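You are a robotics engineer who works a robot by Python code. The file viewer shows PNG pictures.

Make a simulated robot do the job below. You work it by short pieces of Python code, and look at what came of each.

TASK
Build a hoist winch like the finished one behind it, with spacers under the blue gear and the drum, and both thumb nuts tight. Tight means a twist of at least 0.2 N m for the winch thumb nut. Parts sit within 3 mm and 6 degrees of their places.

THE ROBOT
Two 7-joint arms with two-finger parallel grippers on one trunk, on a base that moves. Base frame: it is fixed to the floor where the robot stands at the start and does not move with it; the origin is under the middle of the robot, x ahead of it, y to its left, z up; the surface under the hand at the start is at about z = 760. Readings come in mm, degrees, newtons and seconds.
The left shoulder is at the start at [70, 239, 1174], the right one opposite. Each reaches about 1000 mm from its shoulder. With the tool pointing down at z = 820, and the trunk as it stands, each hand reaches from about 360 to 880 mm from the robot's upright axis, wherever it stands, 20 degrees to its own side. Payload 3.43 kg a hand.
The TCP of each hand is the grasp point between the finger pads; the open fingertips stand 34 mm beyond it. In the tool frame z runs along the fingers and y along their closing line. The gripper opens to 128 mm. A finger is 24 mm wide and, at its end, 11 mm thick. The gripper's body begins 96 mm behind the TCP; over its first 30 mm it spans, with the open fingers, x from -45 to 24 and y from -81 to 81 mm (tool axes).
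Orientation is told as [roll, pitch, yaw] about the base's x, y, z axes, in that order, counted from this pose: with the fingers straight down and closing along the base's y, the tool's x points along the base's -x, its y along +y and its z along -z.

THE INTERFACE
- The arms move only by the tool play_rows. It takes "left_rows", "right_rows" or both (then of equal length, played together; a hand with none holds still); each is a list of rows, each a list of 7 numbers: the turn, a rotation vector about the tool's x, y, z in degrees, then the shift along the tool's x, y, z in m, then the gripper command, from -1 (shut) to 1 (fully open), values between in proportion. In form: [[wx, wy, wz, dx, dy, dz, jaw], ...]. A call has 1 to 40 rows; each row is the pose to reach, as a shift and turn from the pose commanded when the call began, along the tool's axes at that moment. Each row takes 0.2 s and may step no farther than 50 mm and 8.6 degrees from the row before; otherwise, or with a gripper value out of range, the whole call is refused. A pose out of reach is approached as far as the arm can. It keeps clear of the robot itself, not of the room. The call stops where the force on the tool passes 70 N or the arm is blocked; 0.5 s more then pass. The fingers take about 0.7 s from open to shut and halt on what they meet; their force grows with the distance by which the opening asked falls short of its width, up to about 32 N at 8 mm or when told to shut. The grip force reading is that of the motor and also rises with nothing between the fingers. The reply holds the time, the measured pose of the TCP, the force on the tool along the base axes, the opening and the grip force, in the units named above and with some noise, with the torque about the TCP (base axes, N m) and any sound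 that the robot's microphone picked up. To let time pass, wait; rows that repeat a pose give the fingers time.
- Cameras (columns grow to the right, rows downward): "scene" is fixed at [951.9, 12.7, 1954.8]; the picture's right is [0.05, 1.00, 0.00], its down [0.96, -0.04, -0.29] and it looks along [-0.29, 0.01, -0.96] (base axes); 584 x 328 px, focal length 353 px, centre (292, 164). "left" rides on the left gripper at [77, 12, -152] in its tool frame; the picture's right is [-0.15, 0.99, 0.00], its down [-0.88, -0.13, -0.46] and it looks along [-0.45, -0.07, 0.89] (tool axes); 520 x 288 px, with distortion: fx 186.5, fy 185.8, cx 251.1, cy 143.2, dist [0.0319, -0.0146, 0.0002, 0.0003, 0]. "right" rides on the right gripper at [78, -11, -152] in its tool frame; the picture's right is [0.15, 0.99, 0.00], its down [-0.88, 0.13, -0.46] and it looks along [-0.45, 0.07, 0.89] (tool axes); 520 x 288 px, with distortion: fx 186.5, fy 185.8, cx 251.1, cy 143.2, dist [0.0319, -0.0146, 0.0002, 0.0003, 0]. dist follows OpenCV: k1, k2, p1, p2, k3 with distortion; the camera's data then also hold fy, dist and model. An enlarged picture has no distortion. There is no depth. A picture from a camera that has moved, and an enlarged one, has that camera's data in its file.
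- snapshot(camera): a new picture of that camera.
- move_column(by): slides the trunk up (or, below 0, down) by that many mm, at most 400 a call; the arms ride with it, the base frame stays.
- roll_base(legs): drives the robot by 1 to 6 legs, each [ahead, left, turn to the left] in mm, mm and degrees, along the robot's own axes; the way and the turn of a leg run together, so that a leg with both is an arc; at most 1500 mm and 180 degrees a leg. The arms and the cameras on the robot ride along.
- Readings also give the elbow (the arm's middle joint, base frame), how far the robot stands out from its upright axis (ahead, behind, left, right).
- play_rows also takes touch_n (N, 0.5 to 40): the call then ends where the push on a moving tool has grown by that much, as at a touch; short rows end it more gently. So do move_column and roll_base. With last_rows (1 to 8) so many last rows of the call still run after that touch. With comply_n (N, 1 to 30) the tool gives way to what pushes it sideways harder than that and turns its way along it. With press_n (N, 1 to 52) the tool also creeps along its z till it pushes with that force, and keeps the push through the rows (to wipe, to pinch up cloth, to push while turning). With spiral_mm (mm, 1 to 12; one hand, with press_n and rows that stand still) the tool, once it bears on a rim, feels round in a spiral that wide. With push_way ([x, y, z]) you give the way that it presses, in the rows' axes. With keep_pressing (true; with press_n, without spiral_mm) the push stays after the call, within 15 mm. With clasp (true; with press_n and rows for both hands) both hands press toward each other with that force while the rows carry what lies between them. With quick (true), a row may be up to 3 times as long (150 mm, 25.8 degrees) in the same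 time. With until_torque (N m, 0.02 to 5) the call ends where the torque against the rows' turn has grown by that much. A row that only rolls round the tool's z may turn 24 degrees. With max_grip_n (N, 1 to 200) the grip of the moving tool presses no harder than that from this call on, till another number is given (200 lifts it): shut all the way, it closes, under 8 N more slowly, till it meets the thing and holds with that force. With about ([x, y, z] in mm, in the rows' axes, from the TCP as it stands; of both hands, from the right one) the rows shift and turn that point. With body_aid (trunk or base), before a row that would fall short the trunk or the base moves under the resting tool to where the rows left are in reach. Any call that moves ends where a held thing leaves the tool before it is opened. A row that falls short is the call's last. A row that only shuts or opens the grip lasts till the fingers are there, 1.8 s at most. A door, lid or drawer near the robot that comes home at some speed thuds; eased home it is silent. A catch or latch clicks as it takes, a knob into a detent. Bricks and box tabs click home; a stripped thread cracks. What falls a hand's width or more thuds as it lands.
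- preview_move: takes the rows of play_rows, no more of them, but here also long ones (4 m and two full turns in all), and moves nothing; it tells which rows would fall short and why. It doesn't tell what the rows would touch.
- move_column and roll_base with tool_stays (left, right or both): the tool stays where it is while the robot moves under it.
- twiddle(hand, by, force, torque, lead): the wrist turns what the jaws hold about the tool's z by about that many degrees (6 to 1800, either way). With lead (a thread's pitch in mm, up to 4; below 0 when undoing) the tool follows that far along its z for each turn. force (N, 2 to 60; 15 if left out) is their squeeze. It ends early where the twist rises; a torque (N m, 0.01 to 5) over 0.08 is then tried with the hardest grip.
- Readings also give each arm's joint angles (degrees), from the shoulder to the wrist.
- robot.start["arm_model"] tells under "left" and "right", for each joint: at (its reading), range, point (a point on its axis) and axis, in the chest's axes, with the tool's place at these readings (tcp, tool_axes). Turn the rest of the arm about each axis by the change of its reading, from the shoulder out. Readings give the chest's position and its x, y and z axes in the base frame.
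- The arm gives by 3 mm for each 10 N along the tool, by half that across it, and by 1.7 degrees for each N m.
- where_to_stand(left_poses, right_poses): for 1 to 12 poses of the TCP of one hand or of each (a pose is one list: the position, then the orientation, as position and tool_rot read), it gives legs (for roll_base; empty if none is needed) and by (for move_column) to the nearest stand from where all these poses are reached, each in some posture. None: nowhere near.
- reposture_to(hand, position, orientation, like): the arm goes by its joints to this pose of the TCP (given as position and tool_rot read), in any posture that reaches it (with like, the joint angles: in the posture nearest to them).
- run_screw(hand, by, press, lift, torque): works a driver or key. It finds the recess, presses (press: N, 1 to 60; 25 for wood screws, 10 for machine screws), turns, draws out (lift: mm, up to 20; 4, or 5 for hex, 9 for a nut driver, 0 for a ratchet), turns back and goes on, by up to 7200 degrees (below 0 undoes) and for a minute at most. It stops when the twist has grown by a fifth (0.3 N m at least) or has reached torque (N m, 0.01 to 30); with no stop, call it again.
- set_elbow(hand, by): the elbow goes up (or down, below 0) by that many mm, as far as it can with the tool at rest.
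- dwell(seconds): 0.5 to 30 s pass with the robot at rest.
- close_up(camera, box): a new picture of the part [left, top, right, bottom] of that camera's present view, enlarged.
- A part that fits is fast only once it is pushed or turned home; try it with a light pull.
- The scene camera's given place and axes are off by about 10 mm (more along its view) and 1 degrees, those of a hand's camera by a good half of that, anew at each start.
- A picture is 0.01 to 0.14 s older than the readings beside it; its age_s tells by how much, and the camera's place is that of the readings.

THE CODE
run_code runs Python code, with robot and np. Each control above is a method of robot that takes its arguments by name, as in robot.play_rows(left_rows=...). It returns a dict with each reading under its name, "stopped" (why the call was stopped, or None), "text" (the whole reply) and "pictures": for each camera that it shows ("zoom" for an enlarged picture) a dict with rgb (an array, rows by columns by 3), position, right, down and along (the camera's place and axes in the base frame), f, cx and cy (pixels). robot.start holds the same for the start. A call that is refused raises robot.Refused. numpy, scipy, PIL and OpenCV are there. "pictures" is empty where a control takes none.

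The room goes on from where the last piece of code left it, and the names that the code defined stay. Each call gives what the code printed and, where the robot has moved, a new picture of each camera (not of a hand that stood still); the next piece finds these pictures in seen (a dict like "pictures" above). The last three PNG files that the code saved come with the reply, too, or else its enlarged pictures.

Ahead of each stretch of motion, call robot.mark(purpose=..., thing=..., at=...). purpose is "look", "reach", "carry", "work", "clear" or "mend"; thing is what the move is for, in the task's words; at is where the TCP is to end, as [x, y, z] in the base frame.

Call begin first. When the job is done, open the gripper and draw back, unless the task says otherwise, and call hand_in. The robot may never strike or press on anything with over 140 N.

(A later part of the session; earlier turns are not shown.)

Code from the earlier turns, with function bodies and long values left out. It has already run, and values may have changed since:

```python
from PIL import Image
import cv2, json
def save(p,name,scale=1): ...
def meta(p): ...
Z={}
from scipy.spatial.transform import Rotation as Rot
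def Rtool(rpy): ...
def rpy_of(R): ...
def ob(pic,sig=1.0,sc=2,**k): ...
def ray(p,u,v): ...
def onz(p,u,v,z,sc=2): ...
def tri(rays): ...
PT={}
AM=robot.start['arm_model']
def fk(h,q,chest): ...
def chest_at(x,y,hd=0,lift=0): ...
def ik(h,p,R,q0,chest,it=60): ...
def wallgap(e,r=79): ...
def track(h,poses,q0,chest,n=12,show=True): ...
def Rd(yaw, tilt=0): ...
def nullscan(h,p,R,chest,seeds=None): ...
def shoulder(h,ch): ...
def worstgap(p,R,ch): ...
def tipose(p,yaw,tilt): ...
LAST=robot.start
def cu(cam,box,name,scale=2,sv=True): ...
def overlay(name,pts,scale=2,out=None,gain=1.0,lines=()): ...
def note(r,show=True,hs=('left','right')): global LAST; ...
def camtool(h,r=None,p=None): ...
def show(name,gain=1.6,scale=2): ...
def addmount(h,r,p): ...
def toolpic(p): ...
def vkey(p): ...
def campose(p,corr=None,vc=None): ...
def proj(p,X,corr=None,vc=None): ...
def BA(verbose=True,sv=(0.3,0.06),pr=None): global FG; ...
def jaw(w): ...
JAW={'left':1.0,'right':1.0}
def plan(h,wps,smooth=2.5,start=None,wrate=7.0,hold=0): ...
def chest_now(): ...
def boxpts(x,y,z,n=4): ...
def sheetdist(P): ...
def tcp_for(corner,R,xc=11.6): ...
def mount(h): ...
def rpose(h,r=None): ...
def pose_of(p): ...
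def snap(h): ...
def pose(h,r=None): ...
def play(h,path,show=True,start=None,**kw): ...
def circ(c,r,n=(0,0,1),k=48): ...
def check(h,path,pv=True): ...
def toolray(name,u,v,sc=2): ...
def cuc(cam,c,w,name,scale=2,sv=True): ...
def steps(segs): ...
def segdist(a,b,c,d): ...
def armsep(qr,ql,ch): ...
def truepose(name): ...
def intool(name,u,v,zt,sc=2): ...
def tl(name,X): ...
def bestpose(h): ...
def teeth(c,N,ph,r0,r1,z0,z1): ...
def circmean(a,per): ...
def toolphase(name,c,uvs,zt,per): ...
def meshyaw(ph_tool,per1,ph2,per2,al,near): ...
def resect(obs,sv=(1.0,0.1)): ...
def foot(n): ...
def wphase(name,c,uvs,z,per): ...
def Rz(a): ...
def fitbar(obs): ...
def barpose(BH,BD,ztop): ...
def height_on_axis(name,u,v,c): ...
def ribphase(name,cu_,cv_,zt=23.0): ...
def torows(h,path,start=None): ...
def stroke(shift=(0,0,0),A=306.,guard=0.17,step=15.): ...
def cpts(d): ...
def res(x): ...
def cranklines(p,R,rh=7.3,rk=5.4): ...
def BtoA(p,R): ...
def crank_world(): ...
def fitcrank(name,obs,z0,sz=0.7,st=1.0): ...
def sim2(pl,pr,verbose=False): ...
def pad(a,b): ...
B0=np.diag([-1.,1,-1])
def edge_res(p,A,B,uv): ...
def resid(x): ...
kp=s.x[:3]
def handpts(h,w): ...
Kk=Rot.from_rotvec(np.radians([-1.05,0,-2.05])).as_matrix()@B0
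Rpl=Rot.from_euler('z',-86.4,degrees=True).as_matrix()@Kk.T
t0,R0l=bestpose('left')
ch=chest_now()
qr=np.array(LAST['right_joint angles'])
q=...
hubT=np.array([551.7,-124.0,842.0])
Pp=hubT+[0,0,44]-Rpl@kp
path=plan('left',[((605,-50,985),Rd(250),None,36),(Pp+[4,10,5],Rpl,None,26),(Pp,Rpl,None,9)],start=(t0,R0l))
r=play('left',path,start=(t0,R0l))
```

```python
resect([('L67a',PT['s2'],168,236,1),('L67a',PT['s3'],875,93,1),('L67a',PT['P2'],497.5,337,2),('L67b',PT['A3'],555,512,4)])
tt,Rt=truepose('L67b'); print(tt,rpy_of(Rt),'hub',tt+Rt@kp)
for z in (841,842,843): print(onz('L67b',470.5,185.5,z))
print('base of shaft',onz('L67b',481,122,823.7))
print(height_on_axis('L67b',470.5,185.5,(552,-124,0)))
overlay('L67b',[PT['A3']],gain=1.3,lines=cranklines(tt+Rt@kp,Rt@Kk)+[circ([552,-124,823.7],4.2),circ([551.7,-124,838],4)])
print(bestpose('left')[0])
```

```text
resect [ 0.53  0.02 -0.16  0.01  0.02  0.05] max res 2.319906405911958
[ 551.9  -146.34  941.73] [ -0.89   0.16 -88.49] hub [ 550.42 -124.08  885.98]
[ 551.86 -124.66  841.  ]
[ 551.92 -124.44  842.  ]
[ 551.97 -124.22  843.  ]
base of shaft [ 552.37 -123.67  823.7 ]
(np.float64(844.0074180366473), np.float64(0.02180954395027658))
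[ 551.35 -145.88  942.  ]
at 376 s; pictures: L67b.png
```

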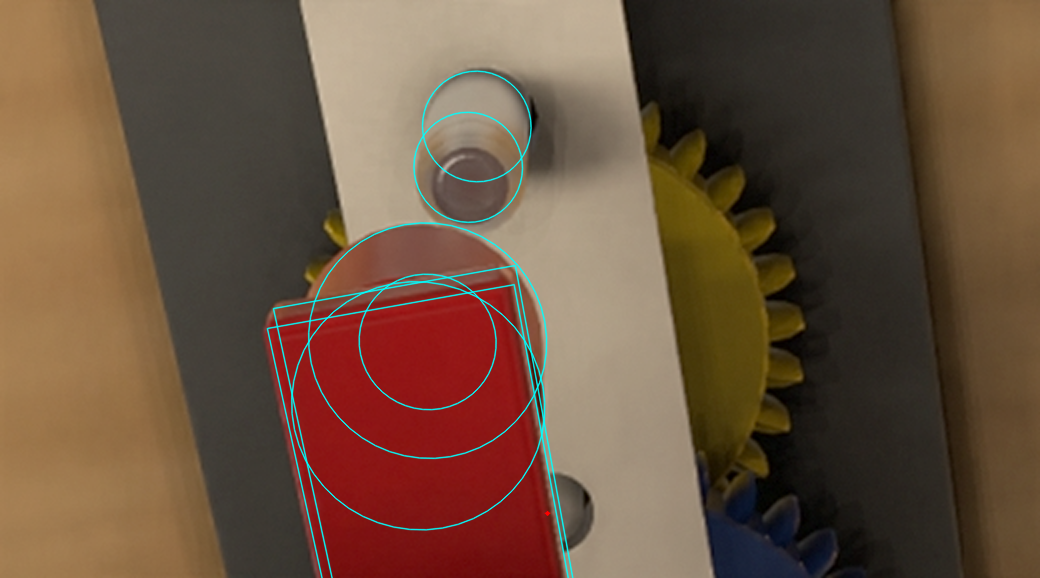

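```python
hub=tt+Rt@kp; d=np.array([1.3,-0.05,848.5-hub[2]])
path=[(tt+d*s_,Rt,-1) for s_ in (0.2,0.5,0.78,0.94,1,1)]
r=play('left',path,start=(tt,Rt))
cu('left',[204,20,276,60.5],'L68a',sv=False); overlay('L68a',[PT[k] for k in ['s2','s3','P2']],gain=1.6)
cu('left',[222,83,278,114.5],'L68b',sv=False); overlay('L68b',[PT[k] for k in ['A3']],gain=1.3)
for n,ks in [('L68a',['s2','s3','P2']),('L68b',['A3'])]:
    print([(k,np.round(proj(Z[n],PT[k])*2,1)) for k in ks])
```

```text
t 377.2 stopped: None
  left [554.5, -146.4, 903.7] [-1.0, 0.2, -88.5] F [-0.8, -0.1, 0.9] T [0.02, 0.01, 0.03] w 10.4 32.4
     q [109.5, -19.4, -109.0, 103.6, 104.5, -61.2, 37.7] elbow [706.1, 115.0, 1294.4] 
  > left joints allow a turn about the tool's z of: [210.0, -70.0]
  by camera [ 554.62 -145.28  903.03] [ -0.98   0.22 -88.43] aim [ 553.2  -146.39  904.26] [ -0.89   0.16 -88.49]
[('s2', array([195. , 466.6])), ('s3', array([817.8, 341. ])), ('P2', array([471.8, 565.2]))]
[('A3', array([510.6, 699.2]))]
at 377 s; pictures: scene, left, L68a.png, L68b.png
```

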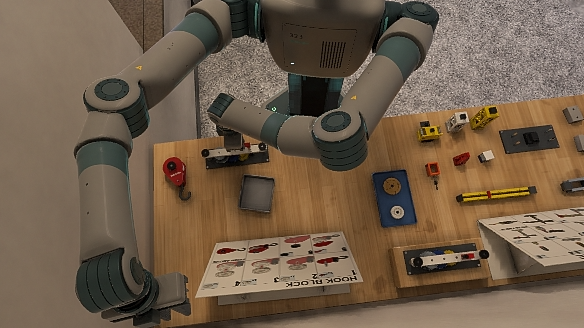

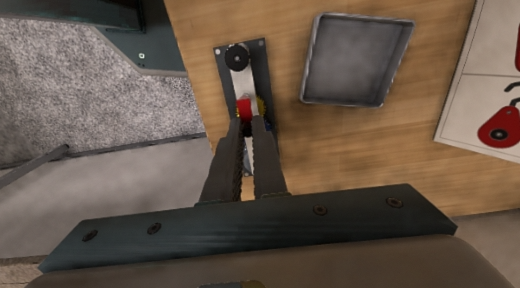

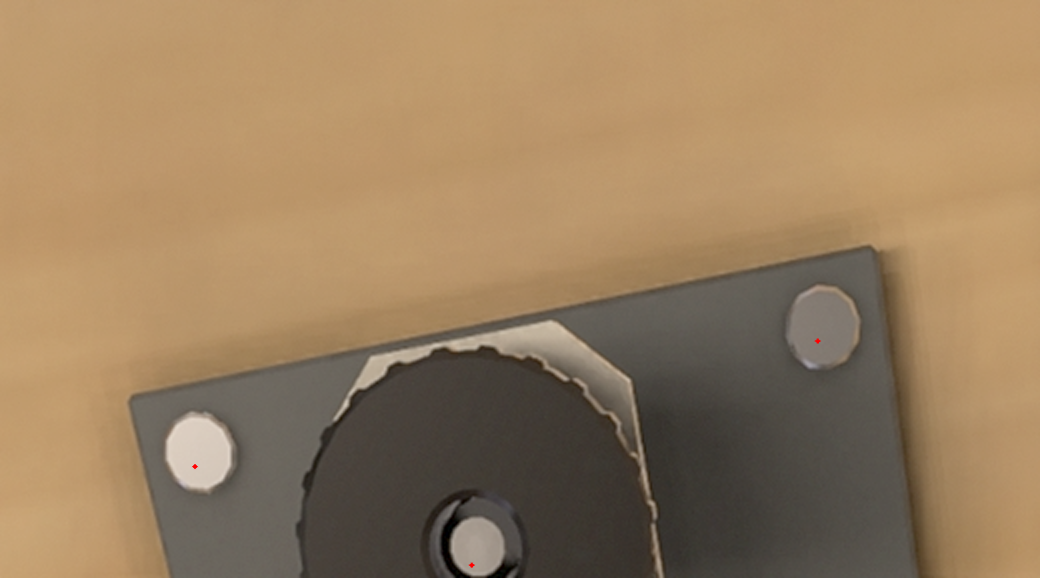

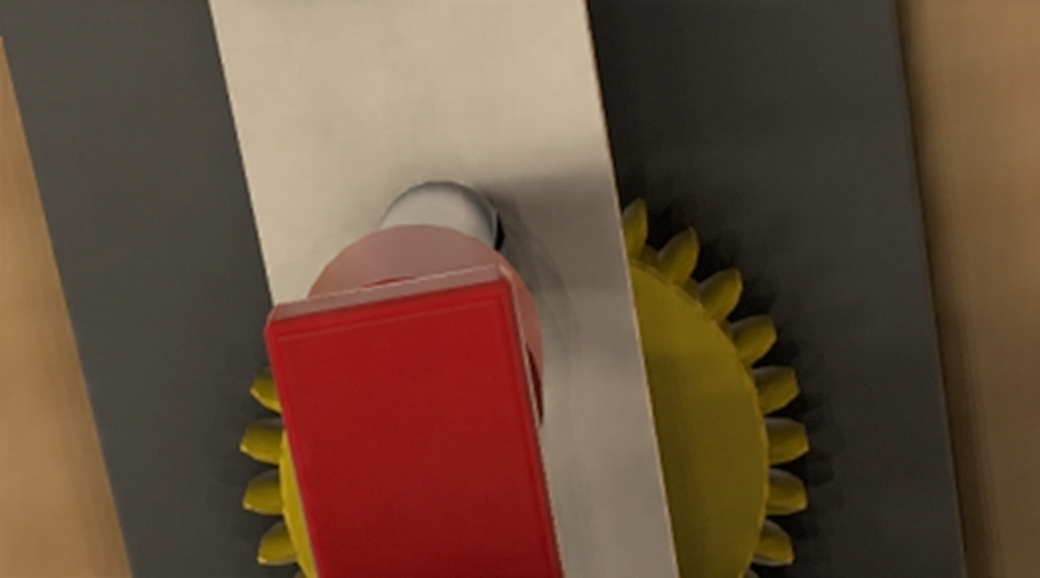

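```python
resect([('L68a',PT['s2'],200,451.5,1),('L68a',PT['s3'],823,327,1),('L68a',PT['P2'],477,546,2),('L68b',np.array([552.37,-123.67,823.7]),440,245,2)])
tt,Rt=truepose('L68b'); print(tt,rpy_of(Rt),'hub',tt+Rt@kp)
print(bestpose('left')[0])
overlay('L68b',[],gain=1.3,lines=cranklines(tt+Rt@kp,Rt@Kk)[:3]+[circ([552.37,-123.67,823.7],4.2),circ([552,-124.1,843],2.8)])
```

```text
resect [-0.4   1.08  0.33 -0.02  0.   -0.05] max res 0.9104889404437699
[ 554.09 -146.39  903.26] [ -1.     0.21 -88.38] hub [ 552.46 -124.08  847.52]
[ 554.56 -145.84  903.36]
at 377 s; pictures: L68b.png
```

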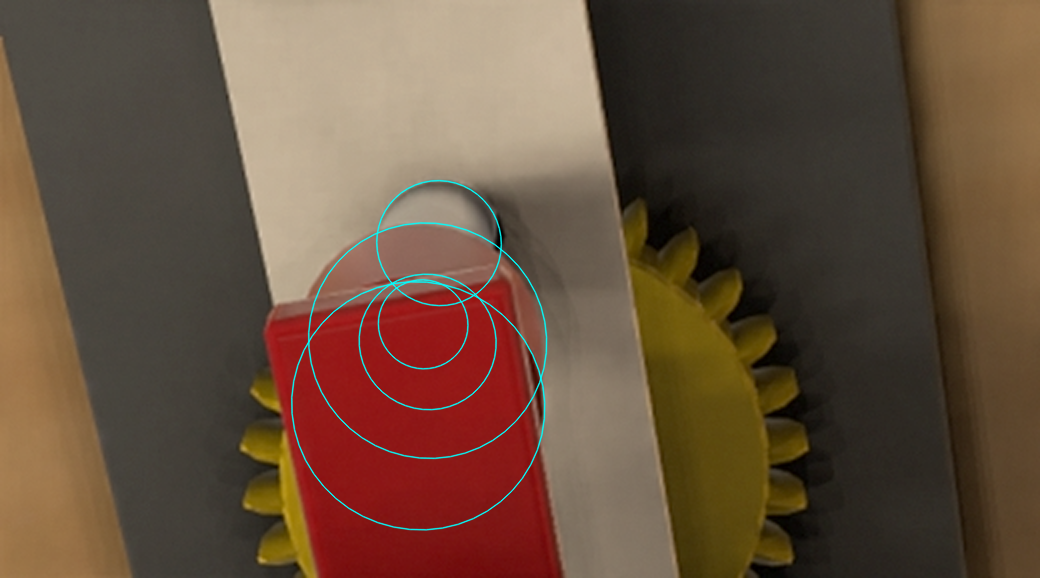

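```python
path=[(tt+np.array([-0.25*min(1,z/3),0,-z]),Rt,-1) for z in steps([(8,2.0),(10,1.5)])]
r=play('left',path,start=(tt,Rt),touch_n=3.5)
cu('left',[204,30,276,70.5],'L69a',sv=False); overlay('L69a',[PT[k] for k in ['s2','s3','P2']],gain=1.6)
cu('left',[222,83,278,114.5],'L69b',sv=False); overlay('L69b',[],gain=1.3)
b,Rb_1=bestpose('left'); print('hub',b+Rb_1@kp)
```

```text
t 379.8 stopped: None
  left [554.3, -145.7, 886.4] [-0.9, 0.2, -88.3] F [1.2, -0.1, 1.1] T [0.1, -0.07, -0.02] w 10.4 32.0
     q [105.9, -19.4, -109.2, 103.2, 100.9, -62.9, 39.0] elbow [710.7, 117.8, 1270.5] 
  > left joints allow a turn about the tool's z of: [210.0, -110.0]
  > heard: snap
  by camera [ 554.11 -145.9   887.38] [ -0.7    0.14 -88.39] aim [ 553.84 -146.39  885.26] [ -1.     0.21 -88.38]
hub [ 552.75 -123.53  831.13]
at 380 s; pictures: scene, left, L69a.png, L69b.png
```

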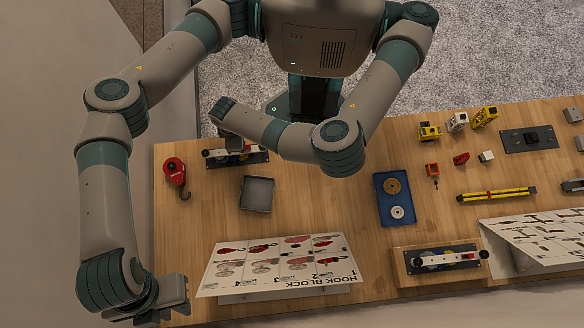

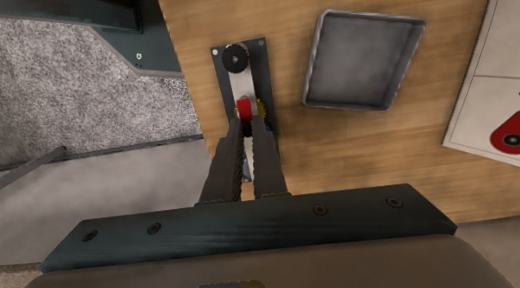

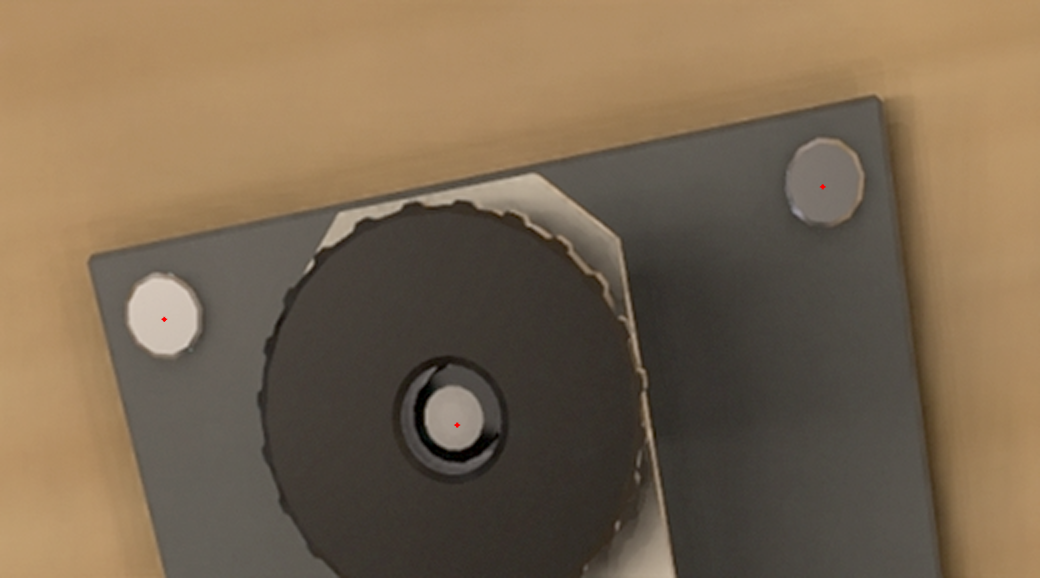

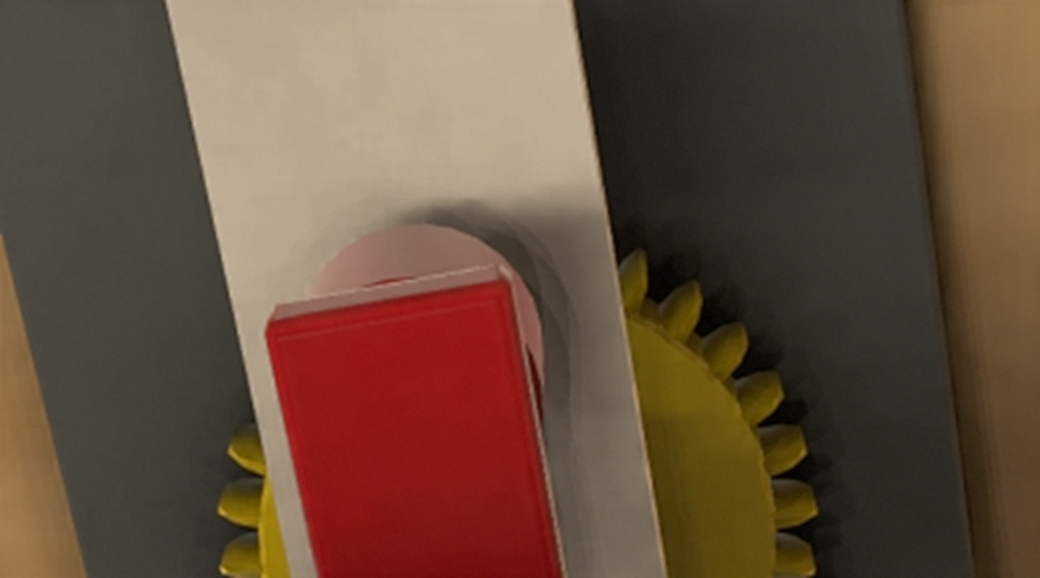

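```python
resect([('L69a',PT['s2'],164,314.5,1),('L69a',PT['s3'],824.5,182,1),('L69a',PT['P2'],453.5,418,2)])
tt,Rt=truepose('L69b'); print(tt,rpy_of(Rt),'hub',tt+Rt@kp, 'arm azimuth',np.degrees(np.arctan2(*(Rt@Kk)[[1,0],0])))
# sample: gap under hub in hub lengths
a=np.array([714,262.]); b=np.array([698,322.]); c=np.array([677,420.])
print('sample gap ~',np.linalg.norm(b-a)/np.linalg.norm(c-b)*14.1)
cu('scene',[200,135,275,177],'S70',sv=False); show('S70',1.5)
cu('scene',[400,235,495,288],'S71',sv=False); show('S71',1.5)
print(LAST['text'])
```

```text
resect [ 0.47  0.24  0.73  0.03 -0.09 -0.08] max res 1.283282965388608
[ 554.25 -146.38  886.79] [ -0.81   0.18 -88.36] hub [ 552.8  -124.09  831.04] arm azimuth -86.30892233916605
sample gap ~ 8.736000590748207
time: 379.8
left_position: [554.3, -145.7, 886.4]
left_tool_rot: [-0.9, 0.2, -88.3]
left_ft_force: [1.2, -0.1, 1.1]
left_ft_torque: [0.1, -0.07, -0.02]
left_grip_width: 10.4
left_gripper_force: 32.0
left_joint angles: [105.9, -19.4, -109.2, 103.2, 100.9, -62.9, 39.0]
left_elbow: [710.7, 117.8, 1270.5]
right_position: [1012.7, -236.8, 1209.3]
right_tool_rot: [0.1, -15.2, 10.2]
right_ft_force: [0.0, 0.3, 0.6]
right_ft_torque: [0.01, 0.0, -0.02]
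right_grip_width: 29.7
right_gripper_force: 0.0
right_joint angles: [114.4, 21.5, -97.7, 48.1, 104.2, -90.8, 6.8]
right_elbow: [633.8, -312.2, 1338.3]
left joints allow a turn about the tool's z of: [210.0, -110.0]
trunk travel left (down, up): [-655.0, 285.0]
robot x, y, heading: [262.0, 128.7, -10.1]
stands out: [837.0, 299.0, 314.0, 444.0]
chest position: [261.9, 124.6, 1173.6]
chest axes: [[0.9847, -0.1743, -0.0045], [0.1743, 0.9847, 0.0016], [0.0042, -0.0024, 1.0]]
heard: snap
at 380 s; pictures: S70.png, S71.png
```

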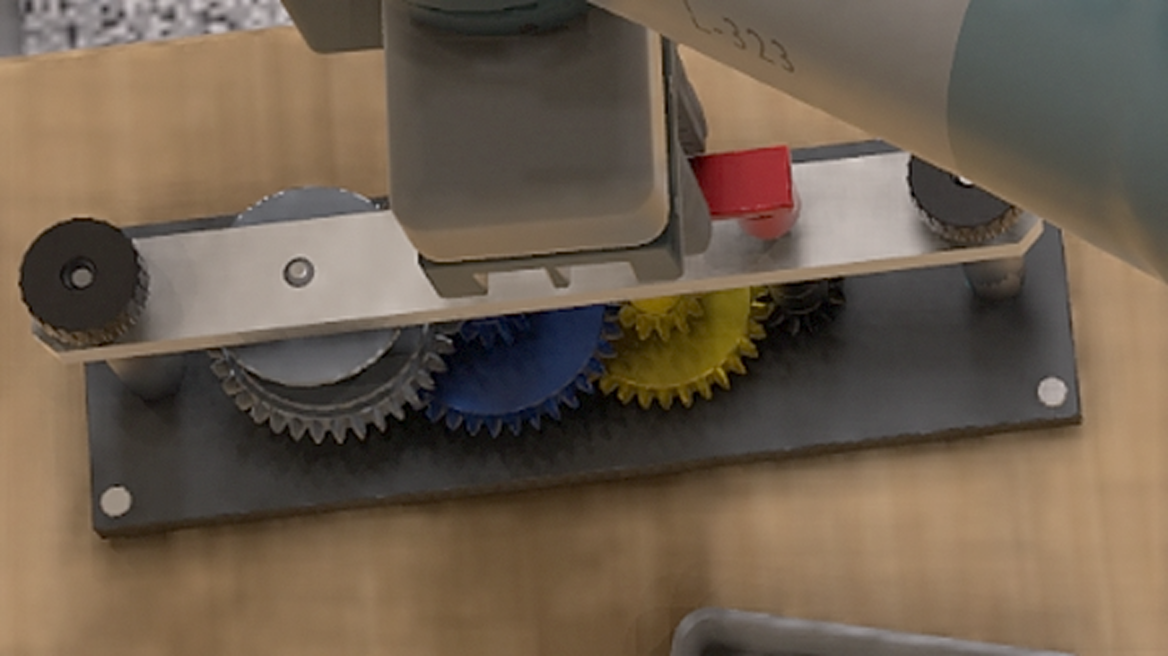

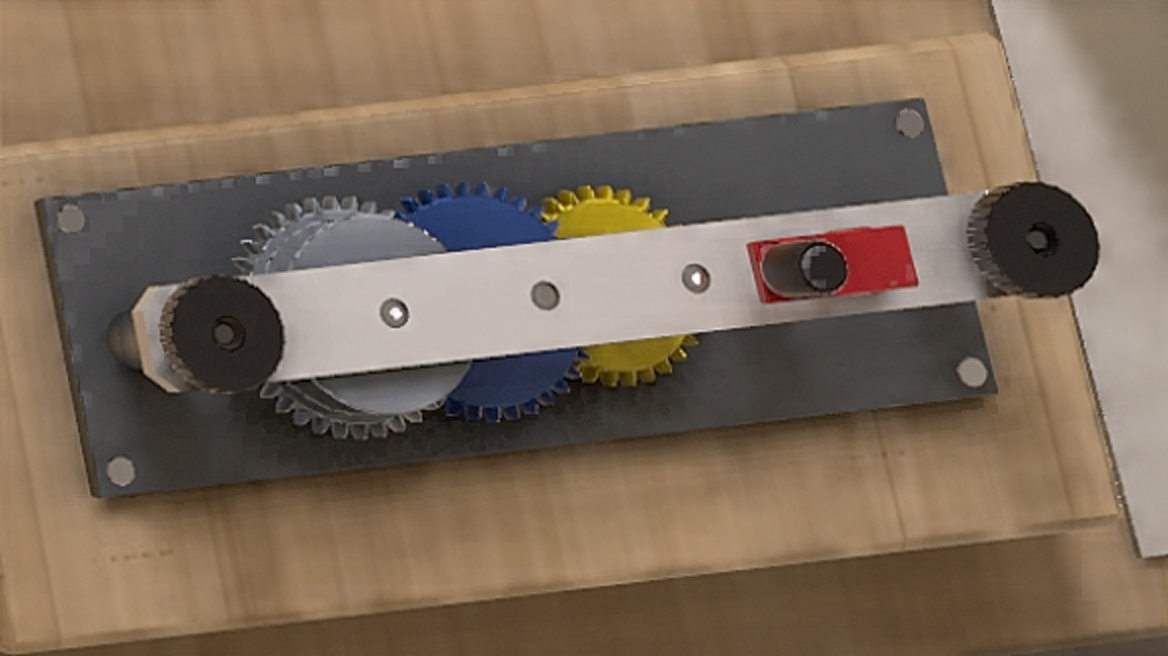

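```python
robot.mark(purpose='clear',thing='crank',at=[600.,130.,1010.])
r=robot.play_rows(left_rows=[[0,0,0,0,0,0,jaw(26)]]); JAW['left']=jaw(26); note(r,hs=('left',))
assert r['left_grip_width']>22
path=plan('left',[(tt+[0,0,36],Rt,None,13),((570,-60,965),Rd(262),40,30),((600,130,1010),Rd(235),40,38)],start=(tt,Rt))
check('left',path,pv=False)
r=play('left',path,start=(tt,Rt))
cu('scene',[197,133,277,178],'S72',sv=False); show('S72',1.5)
```

```text
t 380.3 stopped: None
  left [554.1, -146.6, 884.7] [-0.8, 0.4, -88.3] F [0.0, 0.3, 0.1] T [-0.02, -0.01, -0.03] w 25.5 0.2
     q [105.8, -19.5, -109.3, 103.1, 101.0, -62.9, 38.9] elbow [713.4, 114.1, 1268.8] 
  > left joints allow a turn about the tool's z of: [210.0, -110.0]
14 rows {'wall': 296.31, 'sheet': 275.47, 'lowz': 833.48, 'elb': 523.03, 'worst': 1000000000.0, 'err': 0.0} [ 116.   22. -101.  141.  105.  -71.   -1.] [ 755.  412. 1349.]
t 384.1 stopped: None
  left [601.6, 128.8, 1007.8] [-0.1, 0.0, -125.0] F [0.9, 0.1, 0.4] T [0.01, 0.0, 0.0] w 39.6 0.2
     q [115.5, 21.5, -100.6, 141.3, 104.8, -71.4, 0.2] elbow [759.8, 410.5, 1346.8] 
  > left joints allow a turn about the tool's z of: [180.0, -230.0]
  by camera [ 600.64  129.18 1007.64] [  -0.2    -0.22 -125.07] aim [ 600.  130. 1010.] [   0.    0. -125.]
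at 384 s; pictures: scene, left, S72.png
```

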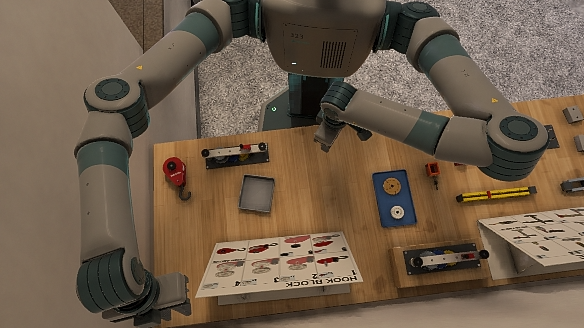

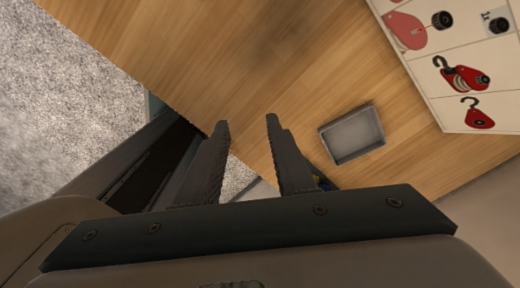

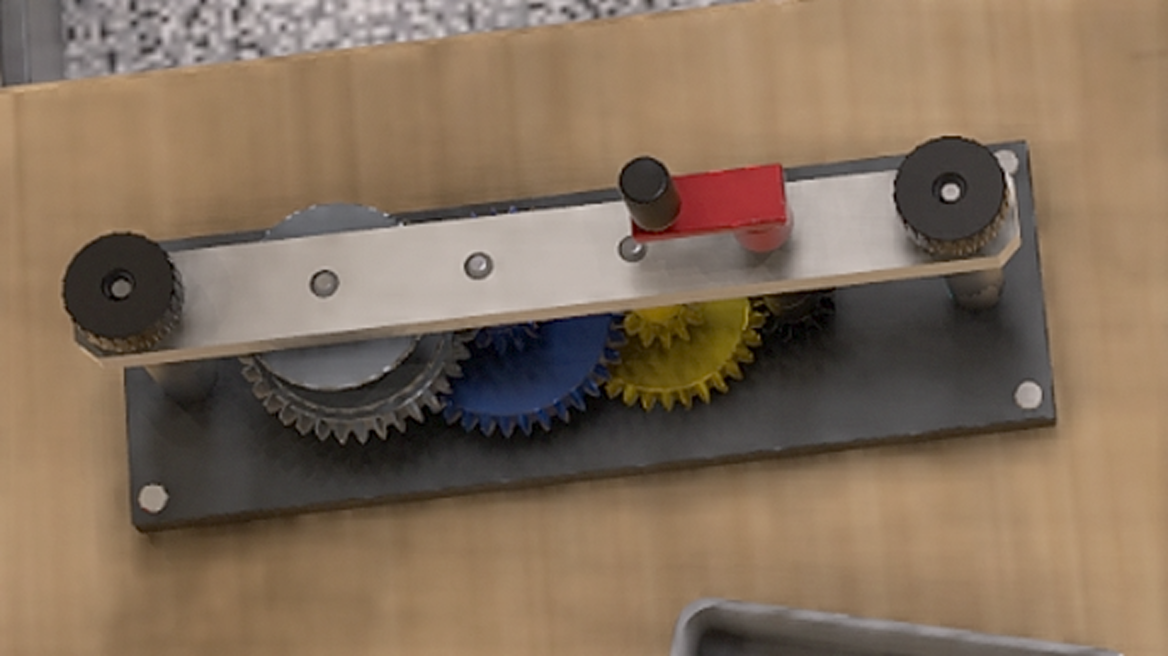

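```python
Rc_=Rot.from_euler('z',-86.4,degrees=True).as_matrix()
cu('scene',[228,136,272,160.7],'S73',sv=False)
overlay('S73',[PT['A3'],PT['A2'],PT['P2']],gain=1.5,lines=cranklines(np.array([552.2,-124,831.3]),Rc_))
a=robot.start['pictures']['scene']['rgb']; b=robot.snapshot(camera='scene')['pictures']['scene']['rgb']
im=np.vstack([a[90:328,140:584],b[90:328,140:584]]); im=np.clip(255*(im/255.)**(1/1.4),0,255).astype(np.uint8)
Image.fromarray(cv2.resize(im,None,fx=2.5,fy=2.5,interpolation=cv2.INTER_CUBIC)).save('cmp.png')
```

```text
at 384 s; pictures: S73.png, cmp.png
```

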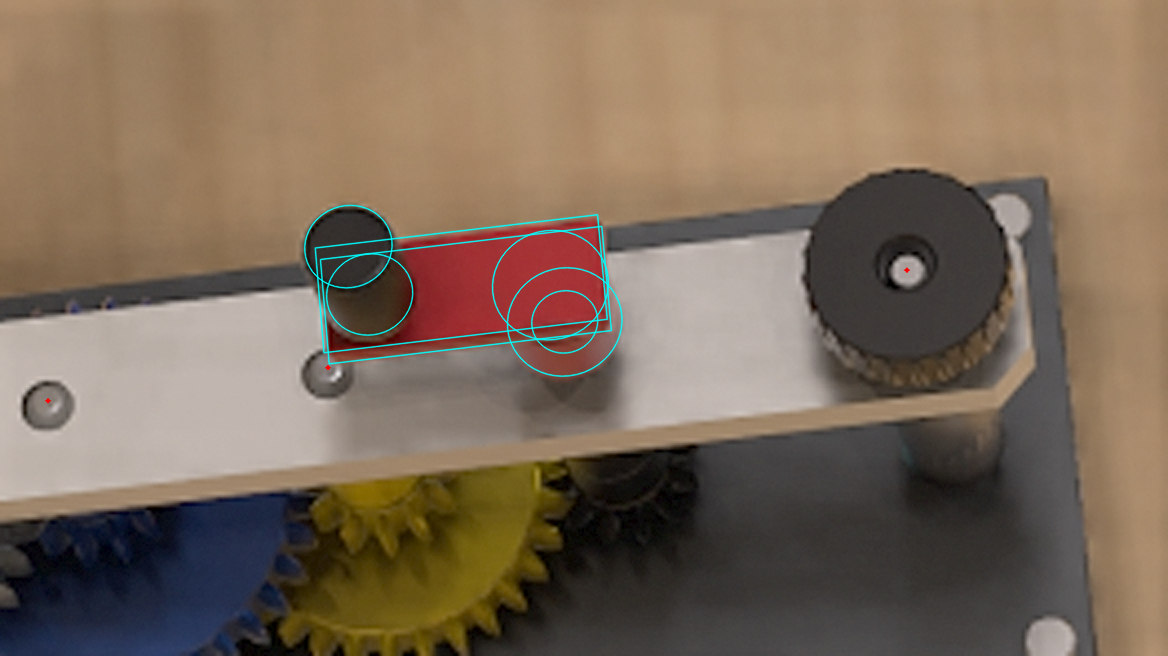

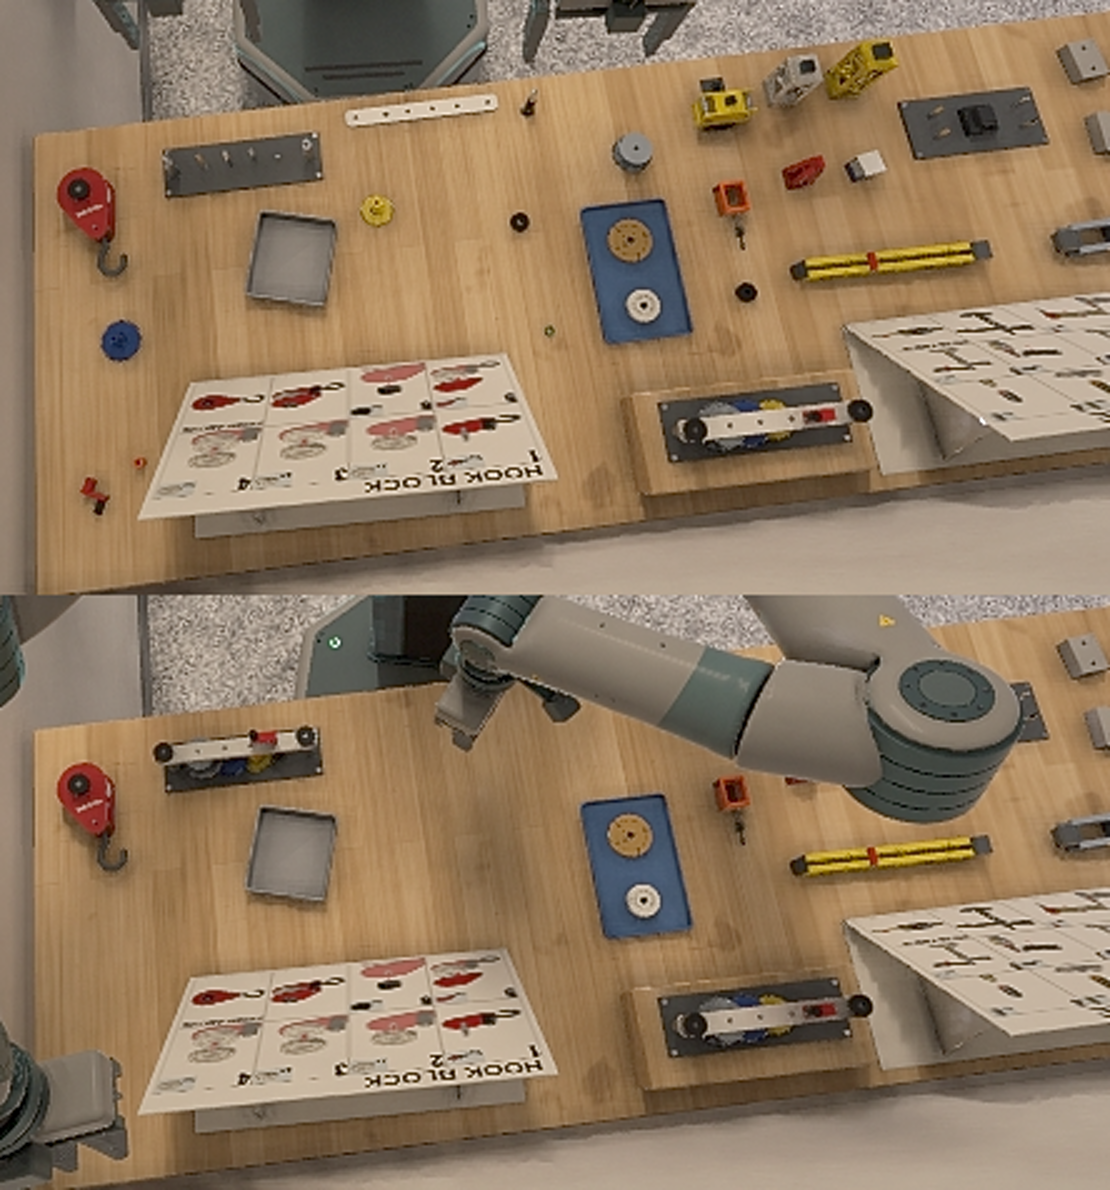

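Request:
hand_in()

```text
Handed in.
```

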